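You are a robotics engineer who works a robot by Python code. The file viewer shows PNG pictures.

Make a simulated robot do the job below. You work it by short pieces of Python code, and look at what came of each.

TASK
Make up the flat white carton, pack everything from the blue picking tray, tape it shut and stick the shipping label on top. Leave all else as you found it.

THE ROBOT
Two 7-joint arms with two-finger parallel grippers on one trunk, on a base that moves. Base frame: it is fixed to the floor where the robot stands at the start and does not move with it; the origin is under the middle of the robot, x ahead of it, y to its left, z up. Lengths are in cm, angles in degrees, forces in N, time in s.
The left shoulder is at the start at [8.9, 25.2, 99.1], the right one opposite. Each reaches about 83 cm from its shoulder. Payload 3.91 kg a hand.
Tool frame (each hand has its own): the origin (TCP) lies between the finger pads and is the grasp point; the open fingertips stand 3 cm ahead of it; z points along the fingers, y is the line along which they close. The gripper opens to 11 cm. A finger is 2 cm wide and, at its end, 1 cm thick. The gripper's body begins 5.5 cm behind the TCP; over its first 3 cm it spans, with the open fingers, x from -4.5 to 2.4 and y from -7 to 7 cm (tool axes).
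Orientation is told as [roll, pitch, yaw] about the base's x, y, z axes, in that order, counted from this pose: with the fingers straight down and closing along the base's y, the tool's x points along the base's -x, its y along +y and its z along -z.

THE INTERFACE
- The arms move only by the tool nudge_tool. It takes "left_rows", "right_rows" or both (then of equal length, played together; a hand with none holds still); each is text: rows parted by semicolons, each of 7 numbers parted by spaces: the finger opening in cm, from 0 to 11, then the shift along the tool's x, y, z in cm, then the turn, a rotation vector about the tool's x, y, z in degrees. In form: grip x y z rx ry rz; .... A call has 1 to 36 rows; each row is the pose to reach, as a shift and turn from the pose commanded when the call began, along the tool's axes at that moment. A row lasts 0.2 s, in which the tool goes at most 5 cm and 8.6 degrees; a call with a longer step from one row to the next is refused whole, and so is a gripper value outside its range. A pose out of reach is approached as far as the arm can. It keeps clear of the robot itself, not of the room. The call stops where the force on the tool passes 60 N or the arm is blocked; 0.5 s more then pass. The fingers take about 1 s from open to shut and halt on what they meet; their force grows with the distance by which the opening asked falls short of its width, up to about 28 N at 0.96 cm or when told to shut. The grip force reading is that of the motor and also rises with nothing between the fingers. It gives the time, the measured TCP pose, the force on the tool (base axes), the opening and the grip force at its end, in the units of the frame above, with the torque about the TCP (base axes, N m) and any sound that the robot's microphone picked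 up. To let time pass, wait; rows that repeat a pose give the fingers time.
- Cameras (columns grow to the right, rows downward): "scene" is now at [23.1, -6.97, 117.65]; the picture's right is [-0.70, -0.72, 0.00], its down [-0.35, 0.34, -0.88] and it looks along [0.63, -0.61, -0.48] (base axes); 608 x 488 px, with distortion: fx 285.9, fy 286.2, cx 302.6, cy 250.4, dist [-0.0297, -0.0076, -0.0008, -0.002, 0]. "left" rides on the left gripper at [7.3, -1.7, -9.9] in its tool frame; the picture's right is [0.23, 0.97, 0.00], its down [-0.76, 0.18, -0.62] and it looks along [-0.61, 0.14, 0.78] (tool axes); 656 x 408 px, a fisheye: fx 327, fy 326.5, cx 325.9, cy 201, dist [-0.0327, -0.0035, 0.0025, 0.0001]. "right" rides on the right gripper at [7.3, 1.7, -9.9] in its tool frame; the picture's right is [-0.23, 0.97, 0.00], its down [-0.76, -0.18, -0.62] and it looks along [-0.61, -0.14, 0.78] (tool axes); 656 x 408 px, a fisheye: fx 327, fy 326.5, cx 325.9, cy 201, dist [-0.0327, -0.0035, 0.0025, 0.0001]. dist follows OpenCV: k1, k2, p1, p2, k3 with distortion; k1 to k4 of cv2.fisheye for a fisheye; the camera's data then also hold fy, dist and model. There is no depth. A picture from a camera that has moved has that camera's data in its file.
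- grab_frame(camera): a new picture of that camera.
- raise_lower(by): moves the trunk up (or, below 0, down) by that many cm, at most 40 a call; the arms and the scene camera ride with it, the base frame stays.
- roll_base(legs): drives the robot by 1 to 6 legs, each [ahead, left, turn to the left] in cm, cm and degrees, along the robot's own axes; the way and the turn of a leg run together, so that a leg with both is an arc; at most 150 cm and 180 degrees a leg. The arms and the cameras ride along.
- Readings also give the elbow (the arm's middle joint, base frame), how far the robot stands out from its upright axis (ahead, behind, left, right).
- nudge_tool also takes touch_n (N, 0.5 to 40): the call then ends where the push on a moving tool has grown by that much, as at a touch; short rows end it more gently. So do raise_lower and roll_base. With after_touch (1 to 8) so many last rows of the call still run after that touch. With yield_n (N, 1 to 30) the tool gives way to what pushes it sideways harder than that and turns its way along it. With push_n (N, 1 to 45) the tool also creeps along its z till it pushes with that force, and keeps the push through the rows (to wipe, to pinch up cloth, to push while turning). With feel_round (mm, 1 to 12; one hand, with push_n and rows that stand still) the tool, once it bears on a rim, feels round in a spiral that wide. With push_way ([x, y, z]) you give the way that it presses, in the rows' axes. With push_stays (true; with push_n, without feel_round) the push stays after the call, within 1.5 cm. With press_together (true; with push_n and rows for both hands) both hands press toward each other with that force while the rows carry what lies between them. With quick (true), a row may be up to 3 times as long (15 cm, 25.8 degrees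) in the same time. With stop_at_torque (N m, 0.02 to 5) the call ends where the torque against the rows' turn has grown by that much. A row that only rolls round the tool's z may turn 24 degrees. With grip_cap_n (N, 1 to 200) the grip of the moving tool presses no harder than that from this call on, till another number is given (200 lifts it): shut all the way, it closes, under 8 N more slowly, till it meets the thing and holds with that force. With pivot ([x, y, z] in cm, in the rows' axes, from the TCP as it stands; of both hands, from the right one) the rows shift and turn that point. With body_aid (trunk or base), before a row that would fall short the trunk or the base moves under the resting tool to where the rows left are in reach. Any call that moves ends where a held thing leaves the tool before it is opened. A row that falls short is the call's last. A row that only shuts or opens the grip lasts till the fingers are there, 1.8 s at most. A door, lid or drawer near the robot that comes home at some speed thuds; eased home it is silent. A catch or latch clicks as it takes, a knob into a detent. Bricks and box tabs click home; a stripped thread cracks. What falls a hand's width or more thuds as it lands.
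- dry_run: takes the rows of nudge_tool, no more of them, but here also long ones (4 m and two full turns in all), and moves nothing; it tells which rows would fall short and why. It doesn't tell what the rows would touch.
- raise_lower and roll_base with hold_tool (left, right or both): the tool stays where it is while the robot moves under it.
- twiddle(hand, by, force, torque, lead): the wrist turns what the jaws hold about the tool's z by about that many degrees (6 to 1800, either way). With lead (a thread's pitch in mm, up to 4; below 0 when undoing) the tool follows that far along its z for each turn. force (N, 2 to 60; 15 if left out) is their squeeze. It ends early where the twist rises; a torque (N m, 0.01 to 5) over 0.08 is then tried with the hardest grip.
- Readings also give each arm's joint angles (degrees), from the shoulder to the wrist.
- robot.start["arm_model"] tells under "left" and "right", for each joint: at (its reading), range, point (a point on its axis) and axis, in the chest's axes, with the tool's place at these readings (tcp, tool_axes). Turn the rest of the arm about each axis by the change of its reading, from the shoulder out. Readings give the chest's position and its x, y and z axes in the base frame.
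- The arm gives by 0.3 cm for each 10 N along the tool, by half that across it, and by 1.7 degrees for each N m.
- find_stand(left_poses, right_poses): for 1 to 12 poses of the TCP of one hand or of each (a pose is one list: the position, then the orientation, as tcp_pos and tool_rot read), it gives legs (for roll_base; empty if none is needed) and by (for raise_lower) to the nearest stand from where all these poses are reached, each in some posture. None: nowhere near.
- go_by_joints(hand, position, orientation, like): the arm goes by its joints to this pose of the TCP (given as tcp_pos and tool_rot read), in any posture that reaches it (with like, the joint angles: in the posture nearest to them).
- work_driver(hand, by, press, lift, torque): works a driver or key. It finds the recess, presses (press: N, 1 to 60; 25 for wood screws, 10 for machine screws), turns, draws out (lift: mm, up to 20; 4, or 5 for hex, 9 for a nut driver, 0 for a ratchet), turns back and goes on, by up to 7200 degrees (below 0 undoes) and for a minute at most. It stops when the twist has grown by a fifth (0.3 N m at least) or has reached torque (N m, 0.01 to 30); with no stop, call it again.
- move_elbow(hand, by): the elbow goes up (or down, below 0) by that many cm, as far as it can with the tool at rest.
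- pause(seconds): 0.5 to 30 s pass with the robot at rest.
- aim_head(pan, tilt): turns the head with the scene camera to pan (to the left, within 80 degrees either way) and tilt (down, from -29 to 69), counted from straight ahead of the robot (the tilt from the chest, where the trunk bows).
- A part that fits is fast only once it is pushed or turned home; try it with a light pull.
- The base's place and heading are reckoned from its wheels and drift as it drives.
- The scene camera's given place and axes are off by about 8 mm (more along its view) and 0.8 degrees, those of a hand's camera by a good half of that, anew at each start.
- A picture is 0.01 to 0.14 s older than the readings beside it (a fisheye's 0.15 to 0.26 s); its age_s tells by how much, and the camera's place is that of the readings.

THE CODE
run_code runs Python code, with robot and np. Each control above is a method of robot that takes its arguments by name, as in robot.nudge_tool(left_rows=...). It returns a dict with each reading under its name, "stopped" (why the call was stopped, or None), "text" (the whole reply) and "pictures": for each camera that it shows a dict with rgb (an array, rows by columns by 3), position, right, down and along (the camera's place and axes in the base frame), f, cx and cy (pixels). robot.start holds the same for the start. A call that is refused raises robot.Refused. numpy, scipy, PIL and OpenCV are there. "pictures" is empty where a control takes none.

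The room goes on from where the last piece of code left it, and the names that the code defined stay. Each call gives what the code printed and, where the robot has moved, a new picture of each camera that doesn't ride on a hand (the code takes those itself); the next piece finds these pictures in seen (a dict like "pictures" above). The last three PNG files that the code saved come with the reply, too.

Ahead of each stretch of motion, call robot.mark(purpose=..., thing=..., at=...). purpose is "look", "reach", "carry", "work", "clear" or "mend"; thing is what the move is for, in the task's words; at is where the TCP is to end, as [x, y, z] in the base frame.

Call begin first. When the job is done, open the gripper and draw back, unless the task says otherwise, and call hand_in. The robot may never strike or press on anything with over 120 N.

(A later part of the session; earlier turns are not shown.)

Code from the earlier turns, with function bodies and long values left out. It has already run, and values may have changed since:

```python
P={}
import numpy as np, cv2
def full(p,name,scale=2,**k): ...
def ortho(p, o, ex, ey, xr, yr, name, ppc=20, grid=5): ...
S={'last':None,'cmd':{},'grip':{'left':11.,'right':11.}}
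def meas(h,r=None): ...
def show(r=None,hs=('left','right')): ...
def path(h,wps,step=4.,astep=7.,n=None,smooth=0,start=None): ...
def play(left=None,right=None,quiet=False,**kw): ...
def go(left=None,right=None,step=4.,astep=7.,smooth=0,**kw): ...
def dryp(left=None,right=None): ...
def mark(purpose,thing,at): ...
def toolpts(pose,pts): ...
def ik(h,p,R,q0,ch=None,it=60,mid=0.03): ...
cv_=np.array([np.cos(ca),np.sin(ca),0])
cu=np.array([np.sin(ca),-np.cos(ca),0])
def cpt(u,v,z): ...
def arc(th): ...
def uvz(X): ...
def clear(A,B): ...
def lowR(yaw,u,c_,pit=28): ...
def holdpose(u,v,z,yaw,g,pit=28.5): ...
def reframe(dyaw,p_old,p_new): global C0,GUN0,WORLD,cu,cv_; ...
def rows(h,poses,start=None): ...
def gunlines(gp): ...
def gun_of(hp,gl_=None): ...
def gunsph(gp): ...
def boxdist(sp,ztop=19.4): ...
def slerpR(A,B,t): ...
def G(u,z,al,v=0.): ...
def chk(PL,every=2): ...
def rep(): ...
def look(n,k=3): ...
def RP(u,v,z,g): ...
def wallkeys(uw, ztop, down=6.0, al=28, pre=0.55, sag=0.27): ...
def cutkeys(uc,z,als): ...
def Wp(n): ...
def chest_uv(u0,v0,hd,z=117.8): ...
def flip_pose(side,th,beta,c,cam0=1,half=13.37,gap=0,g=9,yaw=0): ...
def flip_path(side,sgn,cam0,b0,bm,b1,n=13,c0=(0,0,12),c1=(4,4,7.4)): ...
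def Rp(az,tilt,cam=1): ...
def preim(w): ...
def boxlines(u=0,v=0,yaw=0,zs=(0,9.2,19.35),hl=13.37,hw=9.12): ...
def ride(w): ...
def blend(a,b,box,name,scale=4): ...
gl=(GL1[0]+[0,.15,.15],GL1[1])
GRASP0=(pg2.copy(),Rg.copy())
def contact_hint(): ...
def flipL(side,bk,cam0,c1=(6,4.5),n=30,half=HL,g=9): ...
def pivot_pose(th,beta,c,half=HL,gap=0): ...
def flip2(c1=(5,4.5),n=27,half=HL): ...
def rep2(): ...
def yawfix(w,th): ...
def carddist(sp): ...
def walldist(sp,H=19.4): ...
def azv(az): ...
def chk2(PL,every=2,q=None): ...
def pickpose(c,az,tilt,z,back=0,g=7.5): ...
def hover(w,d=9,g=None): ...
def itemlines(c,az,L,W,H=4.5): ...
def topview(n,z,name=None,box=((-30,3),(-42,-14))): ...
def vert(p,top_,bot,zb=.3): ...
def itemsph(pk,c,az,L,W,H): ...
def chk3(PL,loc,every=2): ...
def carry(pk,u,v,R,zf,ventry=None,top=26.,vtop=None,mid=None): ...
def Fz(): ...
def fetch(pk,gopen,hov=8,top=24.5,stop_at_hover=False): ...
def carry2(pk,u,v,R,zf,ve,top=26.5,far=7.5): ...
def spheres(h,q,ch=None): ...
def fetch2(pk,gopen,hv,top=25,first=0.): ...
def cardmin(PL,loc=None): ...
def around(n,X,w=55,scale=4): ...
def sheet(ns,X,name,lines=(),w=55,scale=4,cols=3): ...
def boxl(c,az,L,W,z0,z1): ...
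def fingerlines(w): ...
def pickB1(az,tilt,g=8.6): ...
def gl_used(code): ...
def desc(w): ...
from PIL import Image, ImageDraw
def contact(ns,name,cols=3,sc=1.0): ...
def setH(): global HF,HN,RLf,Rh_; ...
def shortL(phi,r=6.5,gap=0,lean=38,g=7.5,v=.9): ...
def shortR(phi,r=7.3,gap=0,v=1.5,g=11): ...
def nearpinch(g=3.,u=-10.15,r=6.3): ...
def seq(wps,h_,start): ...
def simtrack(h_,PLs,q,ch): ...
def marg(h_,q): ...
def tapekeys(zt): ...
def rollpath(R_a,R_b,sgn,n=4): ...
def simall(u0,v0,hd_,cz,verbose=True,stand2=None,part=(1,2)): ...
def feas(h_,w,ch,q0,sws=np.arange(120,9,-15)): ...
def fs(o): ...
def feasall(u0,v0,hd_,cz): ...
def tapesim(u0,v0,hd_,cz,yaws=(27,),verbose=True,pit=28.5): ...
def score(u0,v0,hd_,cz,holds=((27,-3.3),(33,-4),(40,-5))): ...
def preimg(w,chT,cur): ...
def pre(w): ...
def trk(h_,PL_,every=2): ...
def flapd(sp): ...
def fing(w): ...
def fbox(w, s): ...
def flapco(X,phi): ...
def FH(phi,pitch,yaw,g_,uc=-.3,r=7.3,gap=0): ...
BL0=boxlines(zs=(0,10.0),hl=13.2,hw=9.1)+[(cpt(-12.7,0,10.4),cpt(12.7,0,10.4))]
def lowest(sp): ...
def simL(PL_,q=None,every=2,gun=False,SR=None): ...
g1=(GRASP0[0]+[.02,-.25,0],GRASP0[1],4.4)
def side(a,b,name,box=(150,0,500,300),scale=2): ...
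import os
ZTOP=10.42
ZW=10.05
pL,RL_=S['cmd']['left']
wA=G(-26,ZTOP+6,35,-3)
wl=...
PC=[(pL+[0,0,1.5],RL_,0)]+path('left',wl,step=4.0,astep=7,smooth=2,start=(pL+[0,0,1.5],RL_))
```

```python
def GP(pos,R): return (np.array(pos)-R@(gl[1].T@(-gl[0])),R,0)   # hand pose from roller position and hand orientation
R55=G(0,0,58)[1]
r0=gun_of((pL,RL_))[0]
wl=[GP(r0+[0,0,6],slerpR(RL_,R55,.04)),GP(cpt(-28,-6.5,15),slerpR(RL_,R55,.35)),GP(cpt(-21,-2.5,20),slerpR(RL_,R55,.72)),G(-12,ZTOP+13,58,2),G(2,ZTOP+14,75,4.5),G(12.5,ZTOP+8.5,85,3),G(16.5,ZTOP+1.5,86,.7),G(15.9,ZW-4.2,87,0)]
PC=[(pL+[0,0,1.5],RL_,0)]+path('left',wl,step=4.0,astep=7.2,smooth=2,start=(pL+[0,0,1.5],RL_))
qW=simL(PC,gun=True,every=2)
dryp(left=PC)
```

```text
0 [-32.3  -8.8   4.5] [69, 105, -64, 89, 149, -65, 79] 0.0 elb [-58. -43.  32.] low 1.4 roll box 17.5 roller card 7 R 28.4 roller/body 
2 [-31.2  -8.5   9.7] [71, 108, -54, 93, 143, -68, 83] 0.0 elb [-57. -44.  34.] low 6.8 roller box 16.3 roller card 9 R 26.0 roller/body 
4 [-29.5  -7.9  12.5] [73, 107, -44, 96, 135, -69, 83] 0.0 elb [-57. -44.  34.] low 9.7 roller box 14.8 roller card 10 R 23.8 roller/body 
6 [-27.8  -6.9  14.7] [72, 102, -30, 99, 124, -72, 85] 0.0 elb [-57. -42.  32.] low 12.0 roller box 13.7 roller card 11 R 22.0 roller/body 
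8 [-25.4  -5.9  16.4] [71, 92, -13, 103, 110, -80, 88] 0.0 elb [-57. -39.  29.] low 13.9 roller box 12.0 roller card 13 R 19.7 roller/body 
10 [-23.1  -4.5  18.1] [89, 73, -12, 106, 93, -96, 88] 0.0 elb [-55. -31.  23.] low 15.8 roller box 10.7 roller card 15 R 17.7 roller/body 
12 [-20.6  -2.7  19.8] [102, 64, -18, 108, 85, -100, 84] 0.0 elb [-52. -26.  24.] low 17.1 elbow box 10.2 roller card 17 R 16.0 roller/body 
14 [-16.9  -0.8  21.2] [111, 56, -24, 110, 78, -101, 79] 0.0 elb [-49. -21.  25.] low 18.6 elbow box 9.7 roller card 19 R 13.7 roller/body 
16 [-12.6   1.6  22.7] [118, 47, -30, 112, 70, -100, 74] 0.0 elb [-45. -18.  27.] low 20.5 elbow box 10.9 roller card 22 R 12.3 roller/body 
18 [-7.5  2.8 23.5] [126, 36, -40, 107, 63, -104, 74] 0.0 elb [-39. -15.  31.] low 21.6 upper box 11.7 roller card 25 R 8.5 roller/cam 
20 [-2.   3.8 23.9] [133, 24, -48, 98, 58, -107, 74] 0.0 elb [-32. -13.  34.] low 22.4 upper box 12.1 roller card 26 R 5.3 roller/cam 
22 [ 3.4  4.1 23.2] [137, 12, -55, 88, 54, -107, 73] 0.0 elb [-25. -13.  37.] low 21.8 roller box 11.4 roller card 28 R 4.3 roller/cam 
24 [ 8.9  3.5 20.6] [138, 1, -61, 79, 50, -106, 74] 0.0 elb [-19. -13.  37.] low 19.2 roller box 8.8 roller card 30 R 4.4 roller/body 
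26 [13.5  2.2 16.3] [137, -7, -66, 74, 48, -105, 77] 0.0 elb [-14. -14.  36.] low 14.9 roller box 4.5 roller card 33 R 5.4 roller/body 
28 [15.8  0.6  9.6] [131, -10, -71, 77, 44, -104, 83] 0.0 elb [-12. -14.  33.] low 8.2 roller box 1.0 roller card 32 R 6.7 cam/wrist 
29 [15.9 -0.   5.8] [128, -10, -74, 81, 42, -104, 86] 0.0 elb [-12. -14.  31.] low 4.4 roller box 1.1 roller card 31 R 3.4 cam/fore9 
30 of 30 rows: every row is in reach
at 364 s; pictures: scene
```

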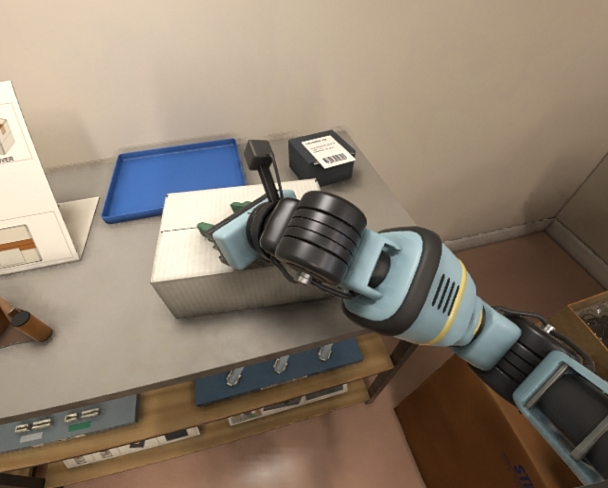

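```python
mark('carry','tape gun',PC[-1][0])
play(left=PC)
look(222); rep()
gp=gun_of(meas('left')); print(uvz(gp[0]))
full(P['s222'],'a.png',scale=2,lines=BL0+gunlines(gp)); full(P['l222'],'b.png',scale=2,lines=BL0+gunlines(gp)); full(P['r222'],'c.png',scale=2,lines=BL0+gunlines(gp))
print(clear(spheres('left',np.array(S['last']['left_joint angles'])),spheres('right',np.array(S['last']['right_joint angles']))))
```

```text
!! off left [ 0.11  0.03 -0.93] 0.4847366839402123
t 370.3 stopped: None
  left [53.12, -40.44, 105.39] [-4.0, -48.8, -14.6] F [-0.5, 0.6, -4.0] T [0.11, 0.02, -0.01] w 2.15 g 28.0 
     q [130.4, -8.9, -78.7, 80.5, 46.8, -101.4, 88.6] elb [50.25, -6.89, 111.72]
  > left joints allow a turn about the tool's z of: [270.0, -100.0]
  > stops so far: 1
roller [15.67  0.05  4.94] alpha 87.5 tilt 0.1 F(u,v,z) [-0.42 -0.66  0.9 ] T(u,v,z) [-0.05  0.1  -0.01] w 2.15
right tip [-3.58  0.04 10.43] F(u,v,z) [ 0.3   1.04 18.3 ]
[15.67  0.05  4.94]
(np.float64(2.6), 'cam', 'fore9')
at 370 s; pictures: scene, a.png, b.png, c.png
```

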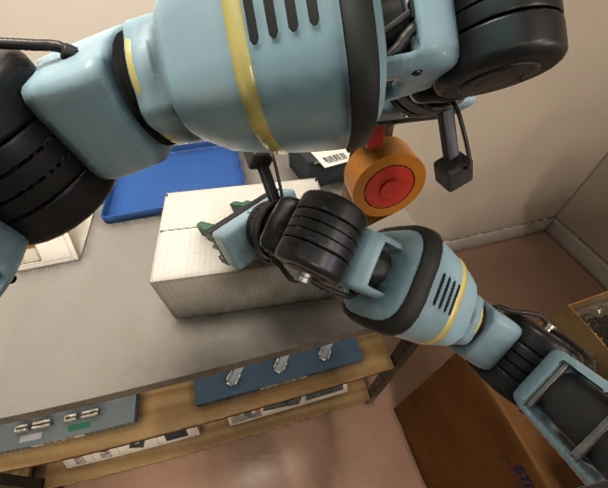

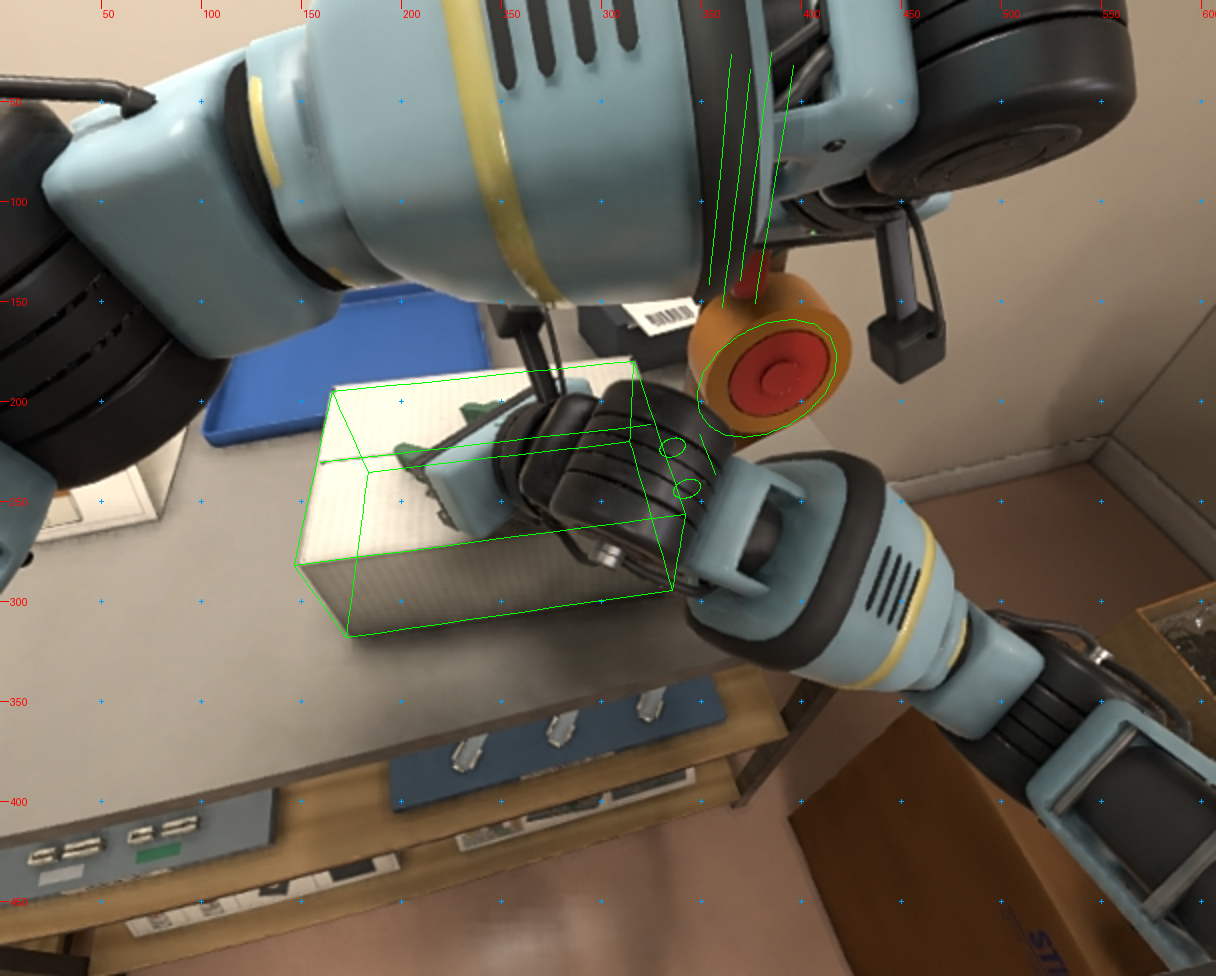

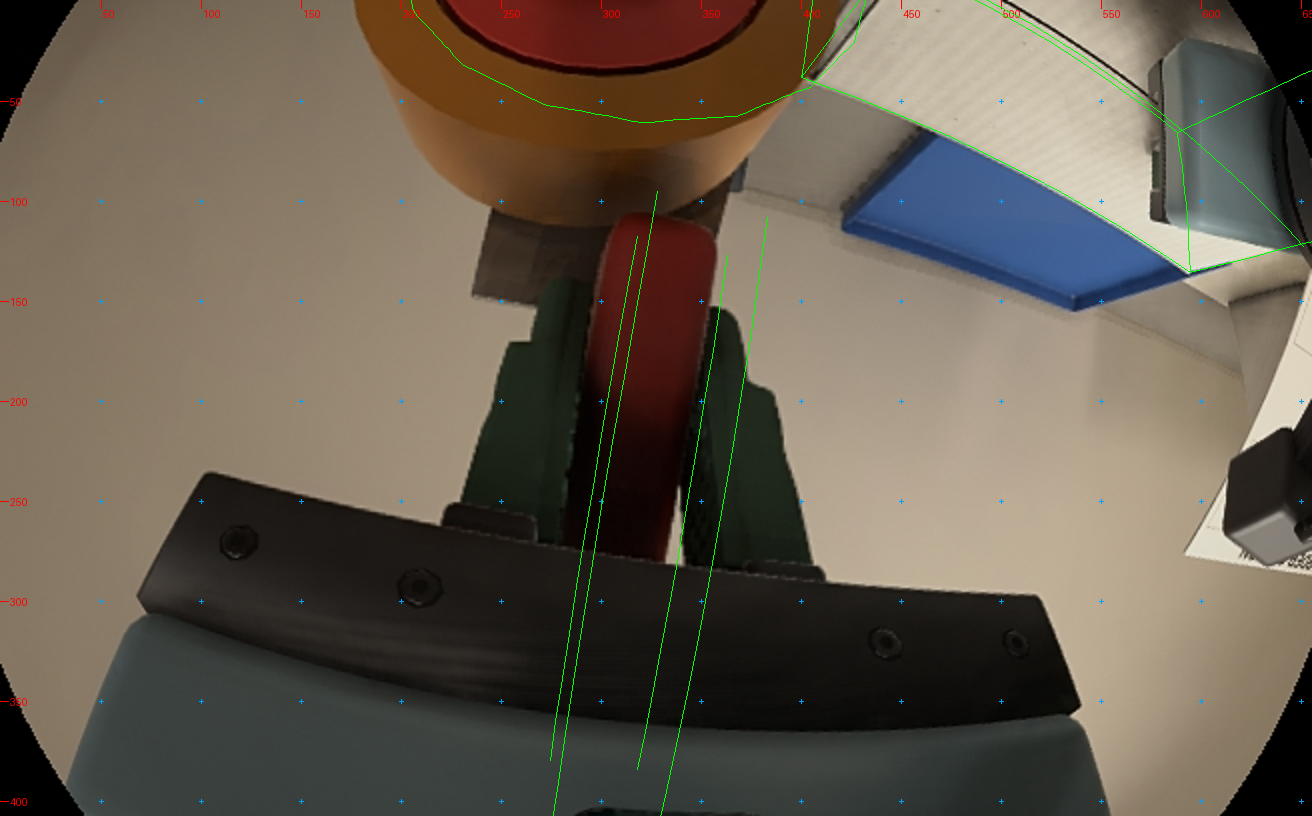

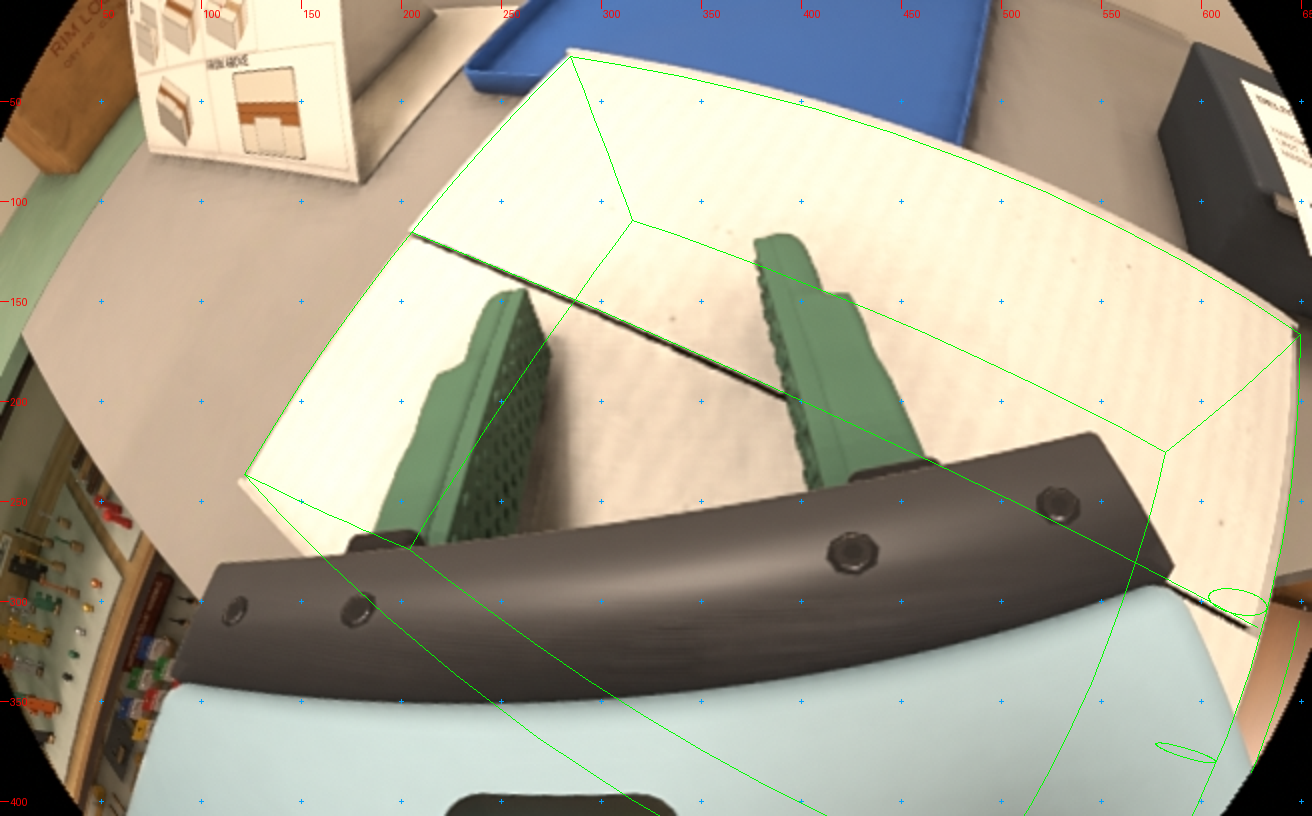

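```python
mp,mR=meas('left'); S['cmd']['left']=(mp+[0,0,.2],mR)
mark('work','tape gun on the carton\'s right end wall',G(13.5,6.4,87)[0])
play(left=[G(15.2,6.1,87),G(14.6,6.4,87),G(14.15,6.4,87),G(13.8,6.4,87),G(13.55,6.4,87),G(13.55,6.4,87)]); rep()
print([l for l in S['last']['text'].split('\n') if 'sound' in l.lower() or 'heard' in l.lower()])
```

```text
!! off left [-0.08 -0.23 -0.29] 2.061429602726534
t 371.8 stopped: None
  left [53.64, -38.46, 106.58] [-7.7, -48.3, -11.8] F [-2.5, -5.3, -4.8] T [-0.93, 0.28, 0.08] w 2.21 g 27.9 
     q [130.9, -4.5, -77.3, 86.1, 48.1, -101.8, 90.5] elb [51.67, -5.0, 111.79]
  > left joints allow a turn about the tool's z of: [270.0, -100.0]
  > heard: rip
  > stops so far: 1
roller [14.52 -0.17  6.04] alpha 85.0 tilt 0.4 F(u,v,z) [ 5.81 -0.78  0.1 ] T(u,v,z) [ 0.01 -0.97  0.08] w 2.21
right tip [-3.6   0.04 10.61] F(u,v,z) [-0.49 -0.78 18.4 ]
['heard: rip']
at 372 s; pictures: scene
```

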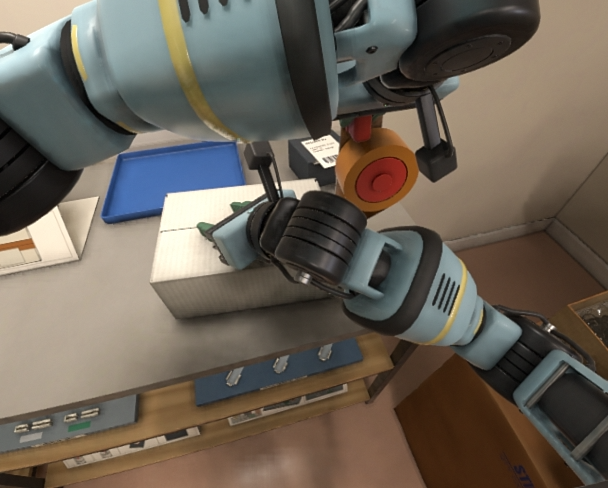

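```python
zt=ZTOP
ks=[(13.6,7.3,87),(13.6,8.3,87.5),(13.6,9.3,88),(13.6,zt+.05,89),(13.25,zt+.6,90),(12.65,zt+.9,91),(11.8,zt+.97,92),(10.8,zt+.97,92),(9.8,zt+.97,92),(9.0,zt+.97,92)]
mark('work','tape along the top seam',G(*ks[-1])[0])
play(left=[G(*k) for k in ks]); rep()
look(223); gp=gun_of(meas('left'))
full(P['s223'],'a.png',scale=2); full(P['r223'],'c.png',scale=2,lines=BL0); full(P['l223'],'b.png',scale=2,lines=BL0)
```

```text
t 374.1 stopped: None
  left [54.65, -35.46, 111.59] [3.3, -48.9, -19.8] F [-0.1, 0.0, 2.5] T [0.19, -0.14, -0.03] w 2.19 g 28.2 
     q [142.1, -2.0, -81.1, 84.7, 59.5, -103.0, 85.8] elb [50.61, -2.98, 117.85]
  > left joints allow a turn about the tool's z of: [260.0, -90.0]
  > heard: rip, rip
  > stops so far: 1
roller [ 8.75  0.01 11.4 ] alpha 92.3 tilt 0.1 F(u,v,z) [ 0.03 -0.1   7.4 ] T(u,v,z) [ 0.08  0.22 -0.03] w 2.19
right tip [-3.55  0.03 10.42] F(u,v,z) [-0.43 -0.97 17.7 ]
at 374 s; pictures: scene, a.png, c.png, b.png
```

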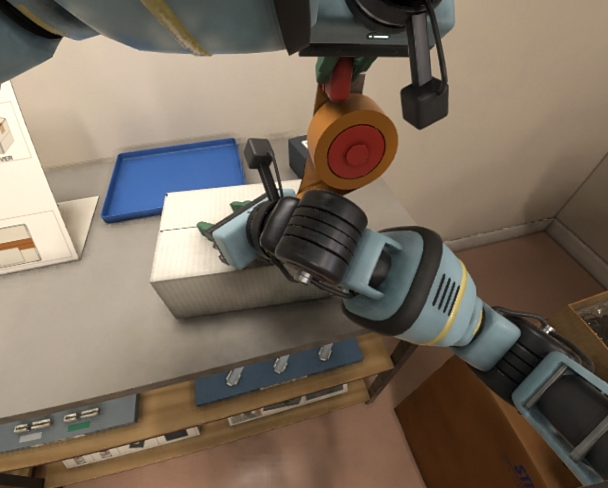

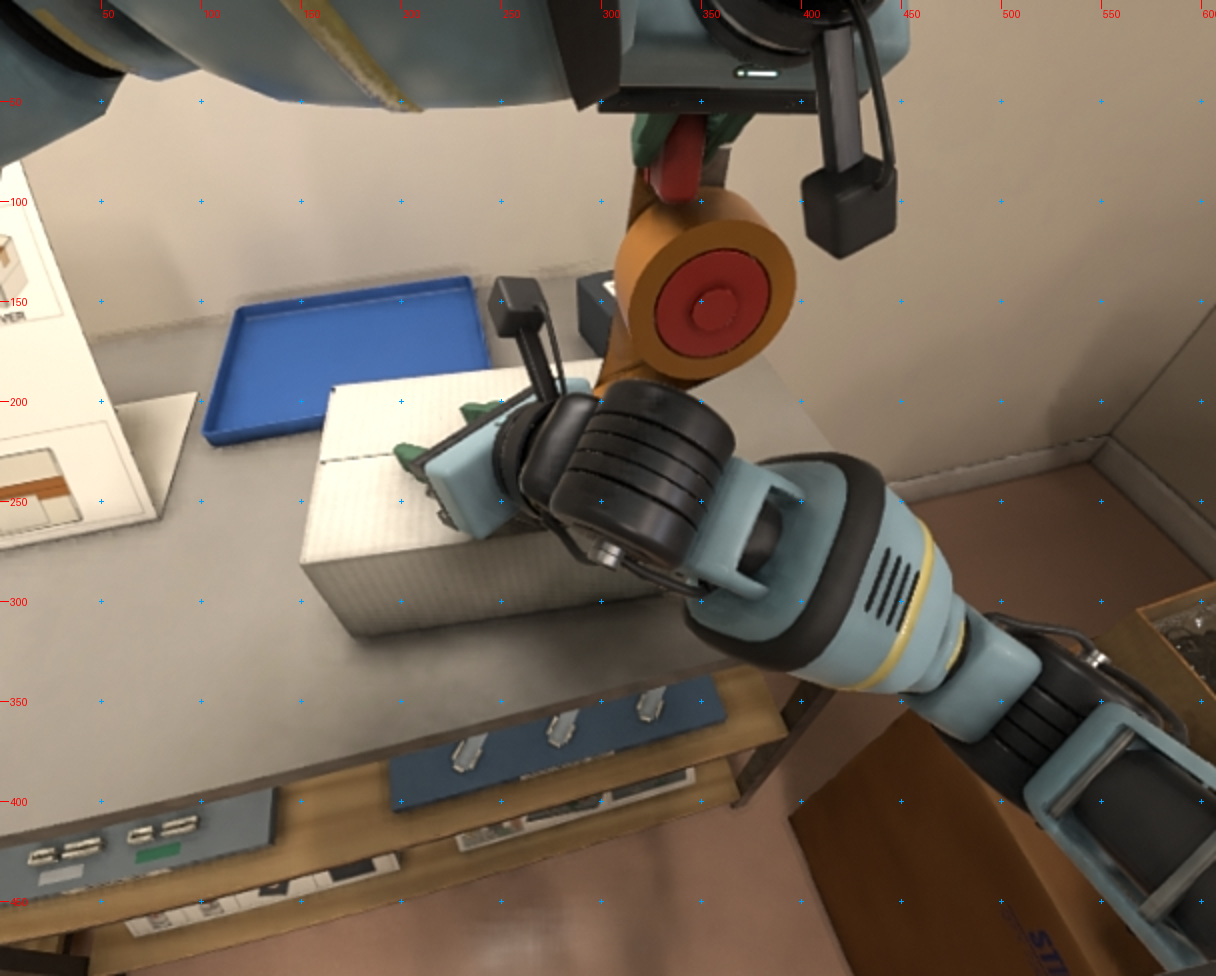

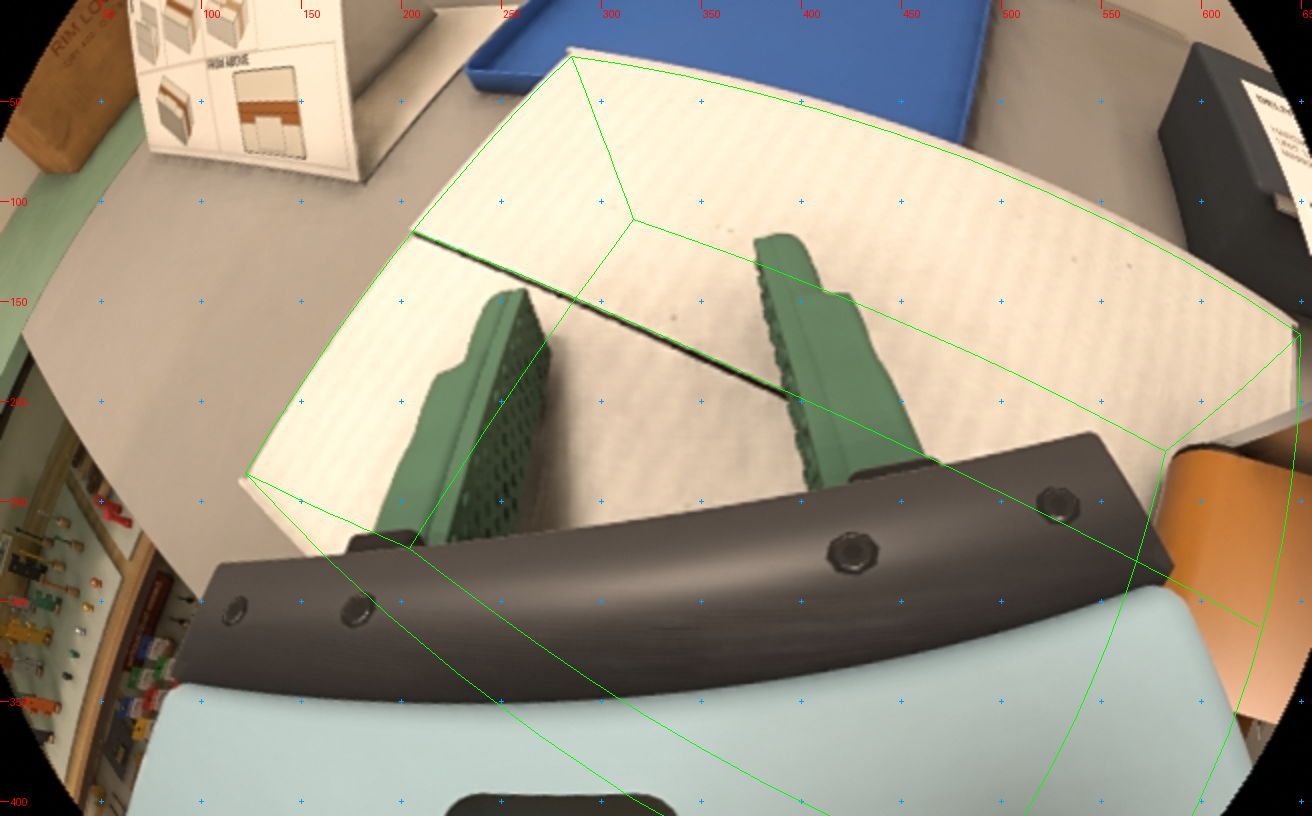

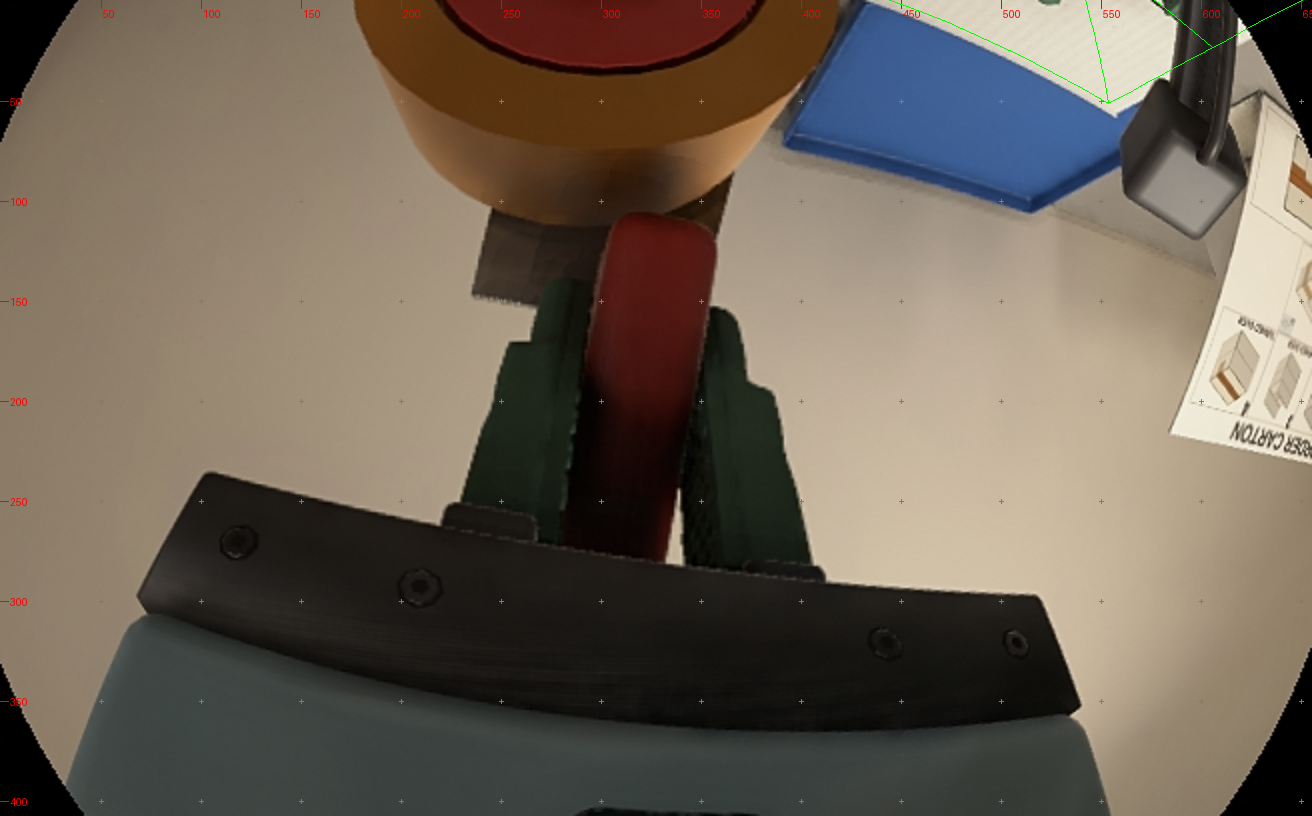

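```python
pR,RR_=S['cmd']['right']; tipc=uvz(toolpts((pR,RR_),[[-1,0,3]])[0]); print(tipc)
Rh_=RR_
PR=[RP(-3.5,0,ZTOP+.1,5),RP(-3.3,-1.2,ZTOP+.8,4.2),RP(-2.8,-3.6,ZTOP+1.0,3),RP(-2.5,-5.6,ZTOP+.8,2),RP(-2.4,-6.1,ZTOP+.1,2),RP(-2.4,-6.05,tipc[2]-.05,2)]
qr=np.array(S['last']['right_joint angles'],float); SL=spheres('left',np.array(S['last']['left_joint angles'],float))+gunsph(gun_of(meas('left')))
for w in PR:
    qr,ep,er=ik('right',w[0],w[1],qr,it=16,mid=0.); print(qr.round(0),'%.1f'%ep,clear(SL,spheres('right',qr)+fing(w)))
SRb=spheres('right',qr)+fing(PR[-1])
us=np.linspace(9,-11.8,13)[1:]; als=np.interp(-us,[-9,-3,2,11.8],[92,85,74,47])
ks2=[(u_,zt+.97,a_) for u_,a_ in zip(us,als)]
ks3=[(-13.1,zt+.9,43),(-14.1,zt+.55,40),(-14.55,zt+.35,37),(-14.75,zt-.2,35),(-14.65,zt-1.0,33)]
qE=simL([G(*k) for k in ks2+ks3+[(-13.75,zt-1.8,31),(-13.75,zt-5.2,30),(-14,zt-5.2,52)]],gun=True,every=1,SR=SRb)
dryp(right=PR)
```

```text
[-3.61  0.18  9.84]
[  80.   11.  -55.  115. -156.   70.   30.] 0.0 (np.float64(1.4), 'roller', 'body')
[  80.   12.  -55.  117. -156.   72.   31.] 0.0 (np.float64(2.6), 'roller', 'body')
[  79.   13.  -55.  123. -157.   75.   33.] 0.0 (np.float64(3.9), 'cam', 'wrist')
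[  78.   14.  -56.  127. -159.   77.   34.] 0.0 (np.float64(4.7), 'cam', 'wrist')
[  76.   14.  -56.  127. -160.   77.   34.] 0.0 (np.float64(5.4), 'cam', 'wrist')
[  76.   15.  -57.  127. -161.   76.   34.] 0.0 (np.float64(6.0), 'cam', 'wrist')
0 [ 7.3  0.  11.4] [141, 3, -80, 91, 60, -103, 88] 0.0 elb [-20. -13.  38.] low 10.0 roller box -0.4 roller card 30 R 5.5 cam/wrist 
1 [ 5.5  0.  11.4] [141, 8, -79, 96, 60, -103, 89] 0.0 elb [-22. -13.  37.] low 10.0 roller box -0.4 roller card 29 R 5.2 roll/body 
2 [ 3.8  0.  11.4] [140, 12, -78, 101, 60, -102, 90] 0.0 elb [-25. -13.  37.] low 10.0 roller box -0.4 roller card 28 R 4.3 roller/fing 
3 [ 2.1 -0.  11.4] [139, 18, -76, 106, 60, -101, 92] 0.0 elb [-29. -13.  36.] low 10.0 roller box -0.4 roller card 27 R 3.0 roller/fing 
4 [ 0.3  0.  11.4] [137, 24, -74, 112, 61, -99, 93] 0.0 elb [-32. -13.  35.] low 10.0 roller box -0.4 roller card 26 R 1.9 roller/fing 
5 [-1.4 -0.  11.4] [135, 31, -71, 117, 61, -97, 93] 0.0 elb [-36. -14.  34.] low 10.0 roller box -0.4 roller card 26 R 1.5 roller/fing 
6 [-3.1 -0.  11.4] [133, 38, -69, 121, 62, -93, 94] 0.0 elb [-40. -15.  32.] low 10.0 roller box -0.4 roller card 26 R 2.0 roller/fing 
7 [-4.9  0.  11.4] [129, 46, -66, 125, 63, -89, 93] 0.0 elb [-44. -17.  31.] low 10.0 roller box -0.4 roller card 27 R 3.0 roller/fing 
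8 [-6.6 -0.  11.4] [126, 54, -63, 128, 64, -83, 92] 0.0 elb [-47. -20.  29.] low 10.0 roller box -0.4 roller card 24 R 4.1 roller/fing 
9 [-8.3  0.  11.4] [122, 62, -60, 130, 66, -75, 91] 0.0 elb [-51. -23.  28.] low 10.0 roller box -0.4 roller card 22 R 5.1 roller/fing 
10 [-10.1   0.   11.4] [118, 71, -58, 131, 69, -66, 89] 0.0 elb [-53. -27.  27.] low 10.0 roller box -0.4 roller card 20 R 6.3 roller/fing 
11 [-11.8   0.   11.4] [113, 79, -57, 131, 73, -56, 86] 0.0 elb [-56. -32.  27.] low 10.0 roller box -0.4 roller card 18 R 7.7 roller/fing 
12 [-13.1   0.   11.3] [110, 85, -57, 130, 77, -47, 83] 0.0 elb [-57. -35.  27.] low 9.9 roller box -0.5 roller card 16 R 8.8 roller/fing 
13 [-14.1   0.   11. ] [108, 89, -59, 129, 80, -40, 80] 0.0 elb [-57. -37.  27.] low 9.6 roller box -0.5 roller card 15 R 9.7 roller/fing 
14 [-14.6   0.   10.8] [106, 92, -61, 129, 84, -34, 77] 0.0 elb [-58. -39.  27.] low 9.4 roller box -0.2 roller card 14 R 10.1 roller/fing 
15 [-14.7  -0.   10.2] [104, 94, -62, 128, 85, -29, 75] 0.0 elb [-58. -40.  28.] low 8.8 roller box -0.1 roller card 14 R 10.4 roller/fing 
16 [-14.6   0.    9.4] [103, 96, -65, 128, 86, -25, 74] 0.0 elb [-58. -40.  28.] low 8.0 roller box -0.2 roller card 13 R 10.4 roller/fing 
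17 [-13.7   0.    8.6] [101, 96, -67, 129, 83, -21, 76] 0.0 elb [-58. -40.  28.] low 7.2 roller box -1.1 roller card 13 R 9.7 roller/fing 
18 [-13.8   0.    5.2] [98, 96, -71, 128, 77, -14, 79] 0.0 elb [-58. -40.  27.] low 3.8 roller box -1.1 roller card 12 R 11.0 roller/fing 
19 [-14.    0.    5.2] [108, 81, -61, 133, 65, -53, 86] 0.0 elb [-56. -33.  26.] low 3.8 roller box -0.8 roller card 15 R 8.9 roll/fing 
6 of 6 rows: every row is in reach
at 374 s; pictures: scene
```

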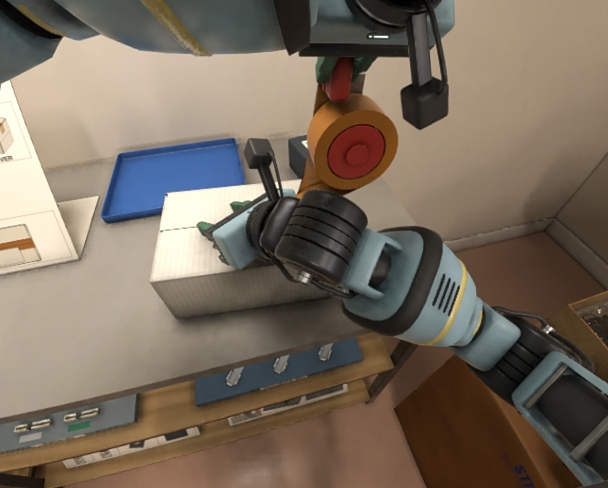

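```python
mark('work','carton (held steady)',PR[-1][0])
play(right=PR); rep()
look(224); full(P['r224'],'c.png',scale=2,lines=BL0)
ortho(P['r224'],cpt(0,0,10.42),cu,-cv_,(-16,16),(-12,12),'a.png',ppc=40,grid=2)
```

```text
!! off right [-0.2   0.18  0.73] 1.048195711463947
t 375.6 stopped: None
  right [51.84, -19.96, 92.74] [-0.1, 63.5, -160.1] F [0.2, 0.4, 20.6] T [0.22, -0.42, -0.01] w 1.99 g 0.0 
     q [75.4, 14.0, -56.5, 127.7, -161.7, 76.5, 34.2] elb [22.76, -47.52, 83.54]
  > right joints allow a turn about the tool's z of: [150.0, -280.0]
  > stops so far: 1
roller [ 8.78  0.01 11.4 ] alpha 92.3 tilt 0.1 F(u,v,z) [ 1.   -0.52  8.1 ] T(u,v,z) [ 0.1   0.23 -0.02] w 2.19
right tip [-2.52 -6.25 10.56] F(u,v,z) [-0.44  0.07 20.6 ]
at 376 s; pictures: scene, c.png, a.png
```

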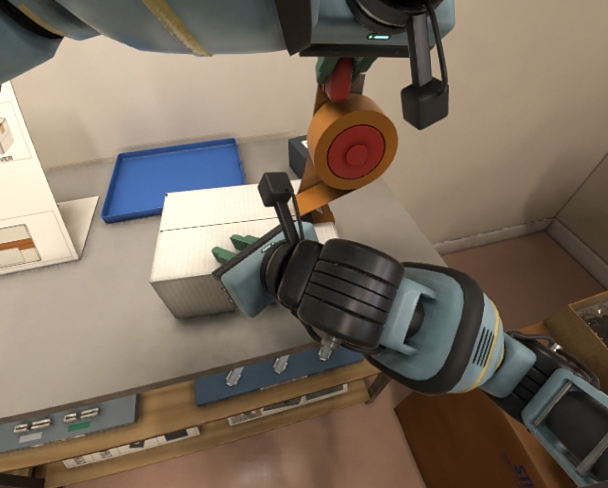

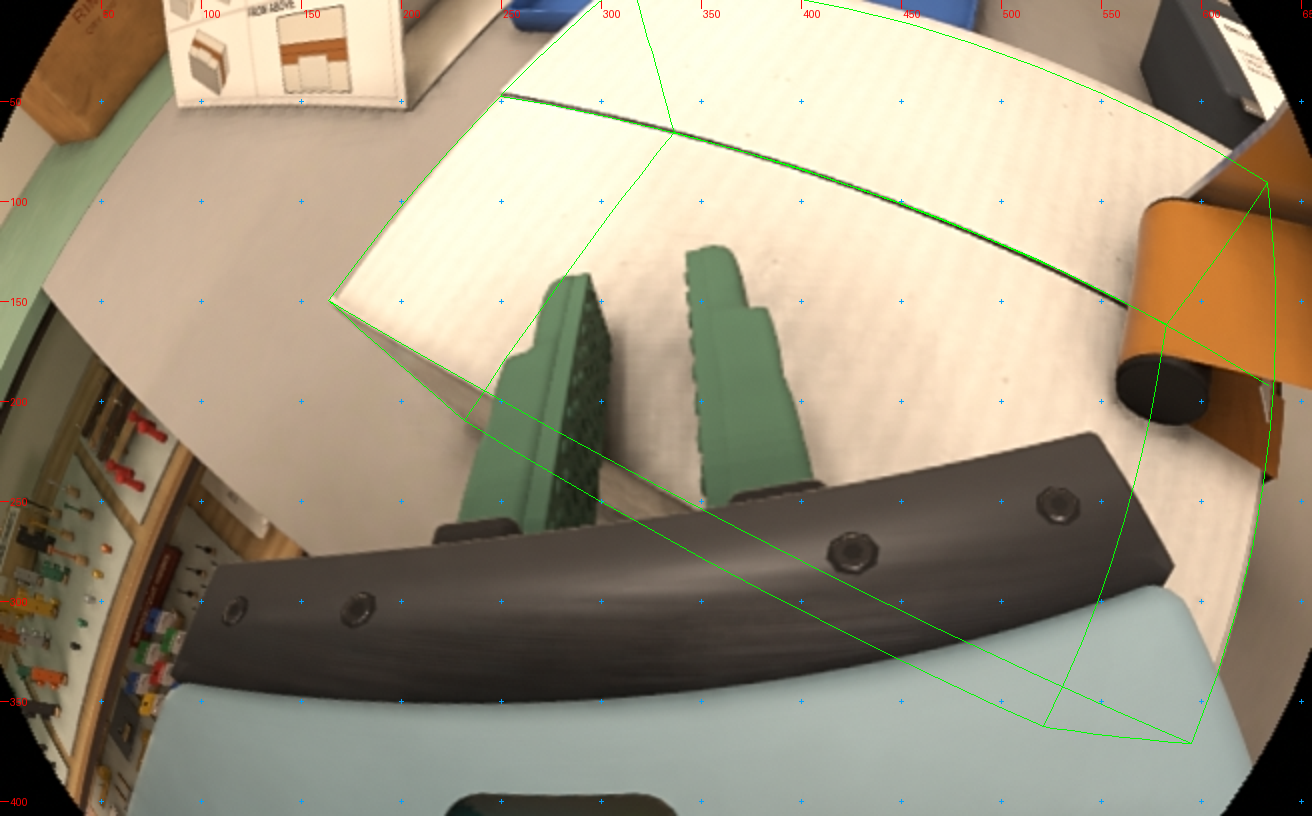

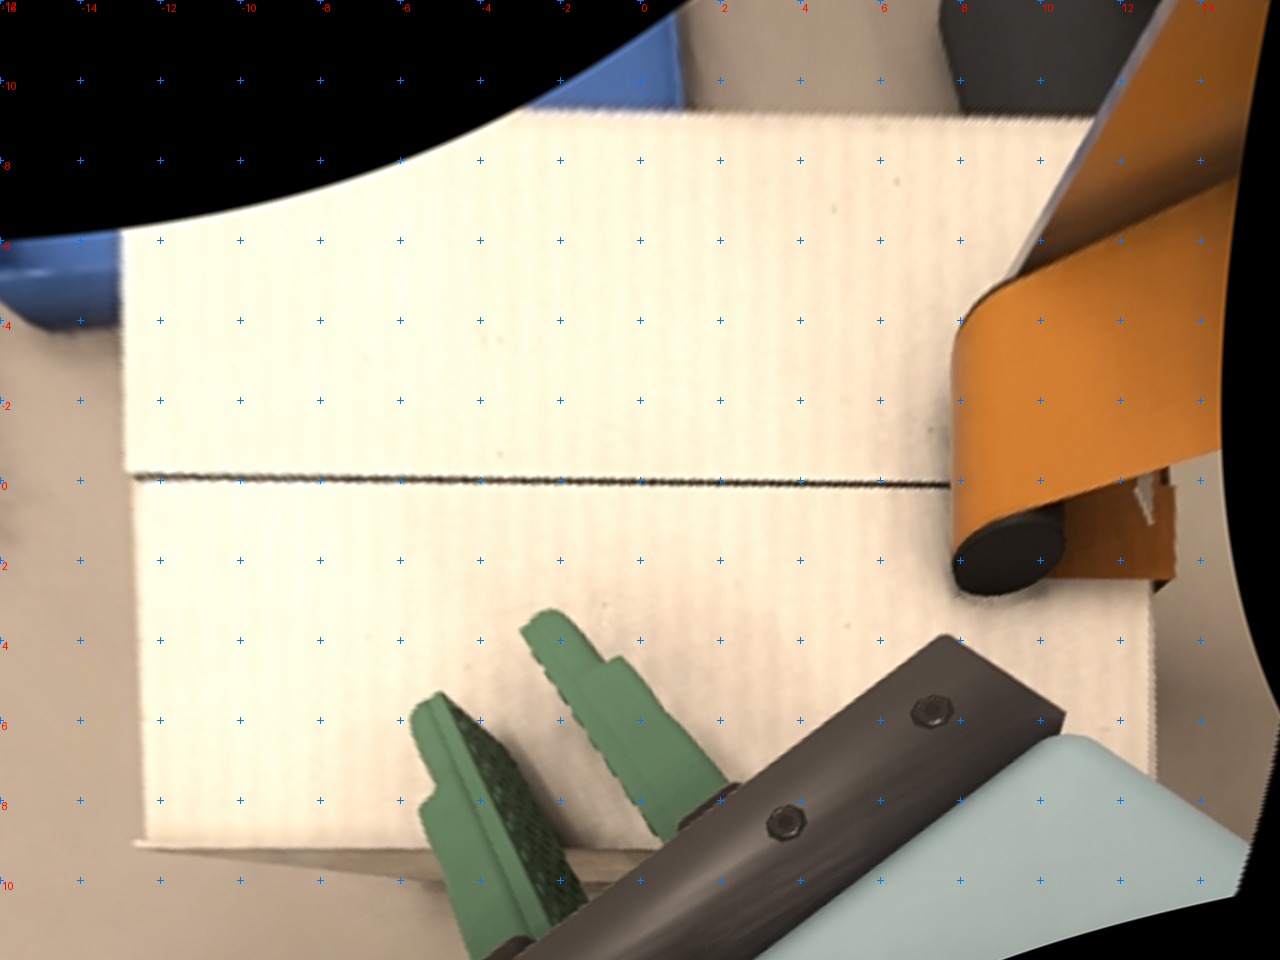

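```python
mark('work','tape along the top seam',G(*ks2[-1])[0])
play(left=[G(*k) for k in ks2]); rep()
look(225); full(P['s225'],'a.png',scale=2); full(P['r225'],'c.png',scale=2,lines=BL0+gunlines(gun_of(meas('left'))))
```

```text
t 378.5 stopped: None
  left [65.57, -1.07, 108.58] [-54.7, -33.1, 20.8] F [0.0, 0.8, 1.1] T [-0.15, 0.03, -0.01] w 2.19 g 27.6 
     q [114.2, 78.5, -57.3, 130.3, 73.5, -57.0, 86.1] elb [46.14, 38.82, 106.6]
  > left joints allow a turn about the tool's z of: [260.0, -80.0]
  > heard: rip, rip
  > stops so far: 1
roller [-11.76   0.01  11.54] alpha 47.0 tilt 0.0 F(u,v,z) [-0.76 -0.24  6.  ] T(u,v,z) [ 0.02 -0.15 -0.01] w 2.19
right tip [-2.48 -6.25 10.54] F(u,v,z) [-0.17 -0.47 21.3 ]
at 378 s; pictures: scene, a.png, c.png
```

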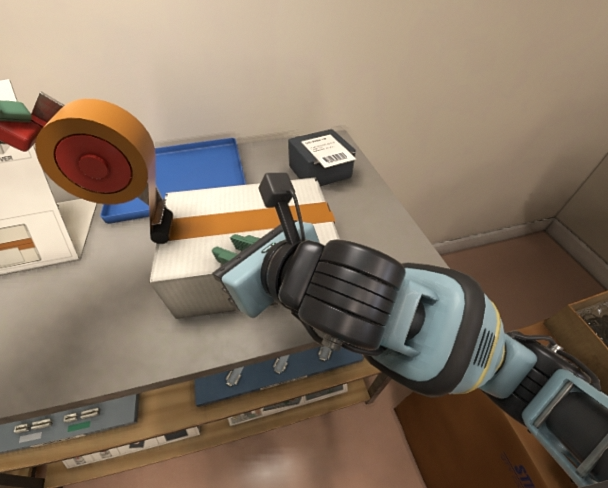

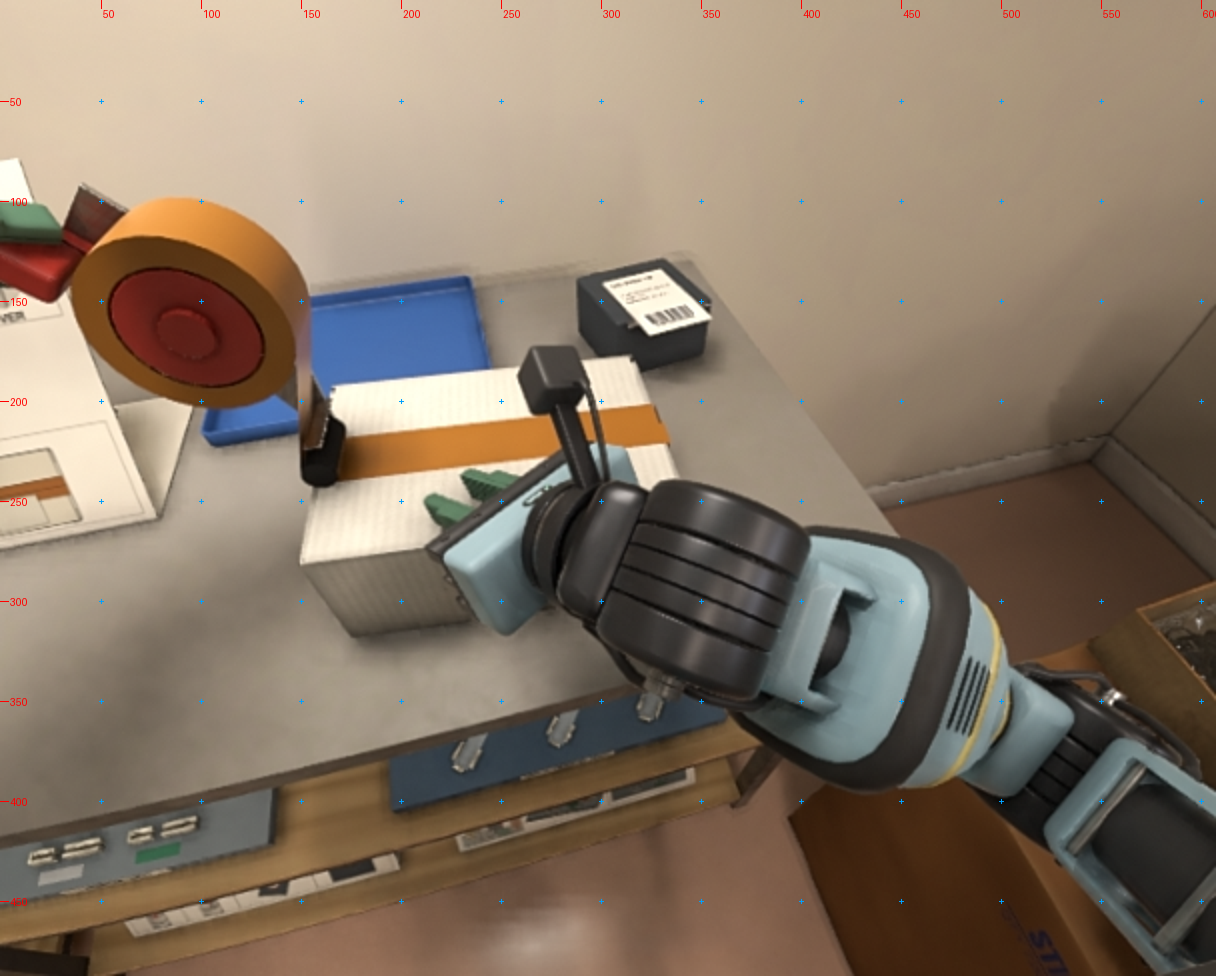

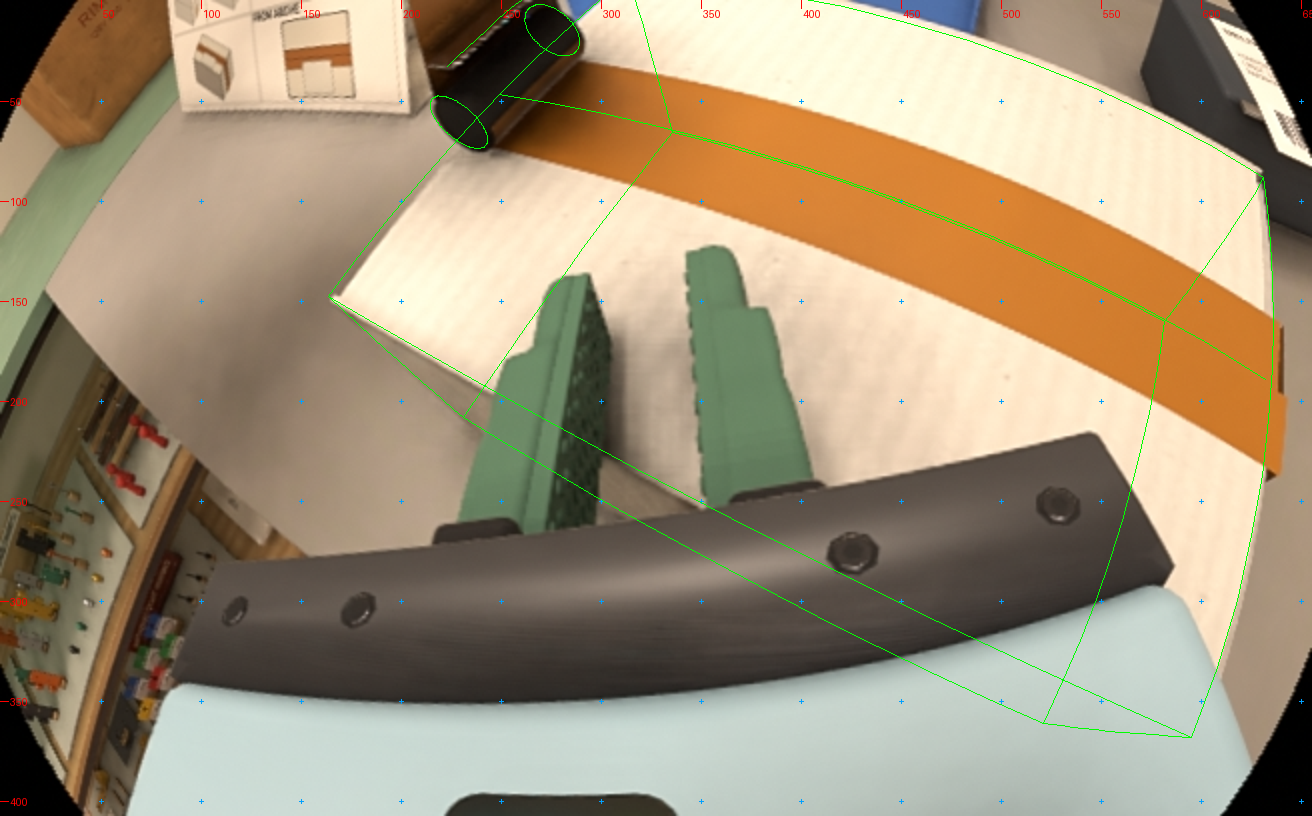

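```python
ks3=[(-13.1,zt+.9,43),(-14.0,zt+.58,40),(-14.5,zt+.35,37),(-14.7,zt-.2,35),(-14.55,zt-.85,33),(-14.1,zt-1.15,32),(-13.72,zt-1.35,31)]
mark('work','tape down the left end wall',G(-13.7,zt-4.6,30)[0])
play(left=[G(*k) for k in ks3]); rep()
```

```text
t 380.3 stopped: None
  left [67.47, 5.1, 102.17] [-67.3, -23.6, 27.0] F [1.5, 3.9, -3.9] T [0.81, -0.23, 0.08] w 2.19 g 28.3 
     q [101.2, 95.7, -65.1, 128.8, 82.6, -22.9, 77.0] elb [38.08, 43.79, 107.77]
  > left joints allow a turn about the tool's z of: [250.0, -90.0]
  > heard: rip
  > stops so far: 1
roller [-14.29   0.07   8.59] alpha 32.4 tilt -0.3 F(u,v,z) [-4.17  0.25  1.  ] T(u,v,z) [-0.03  0.84  0.08] w 2.19
right tip [-2.53 -6.22 10.55] F(u,v,z) [ 0.1   0.66 21.2 ]
at 380 s; pictures: scene
```

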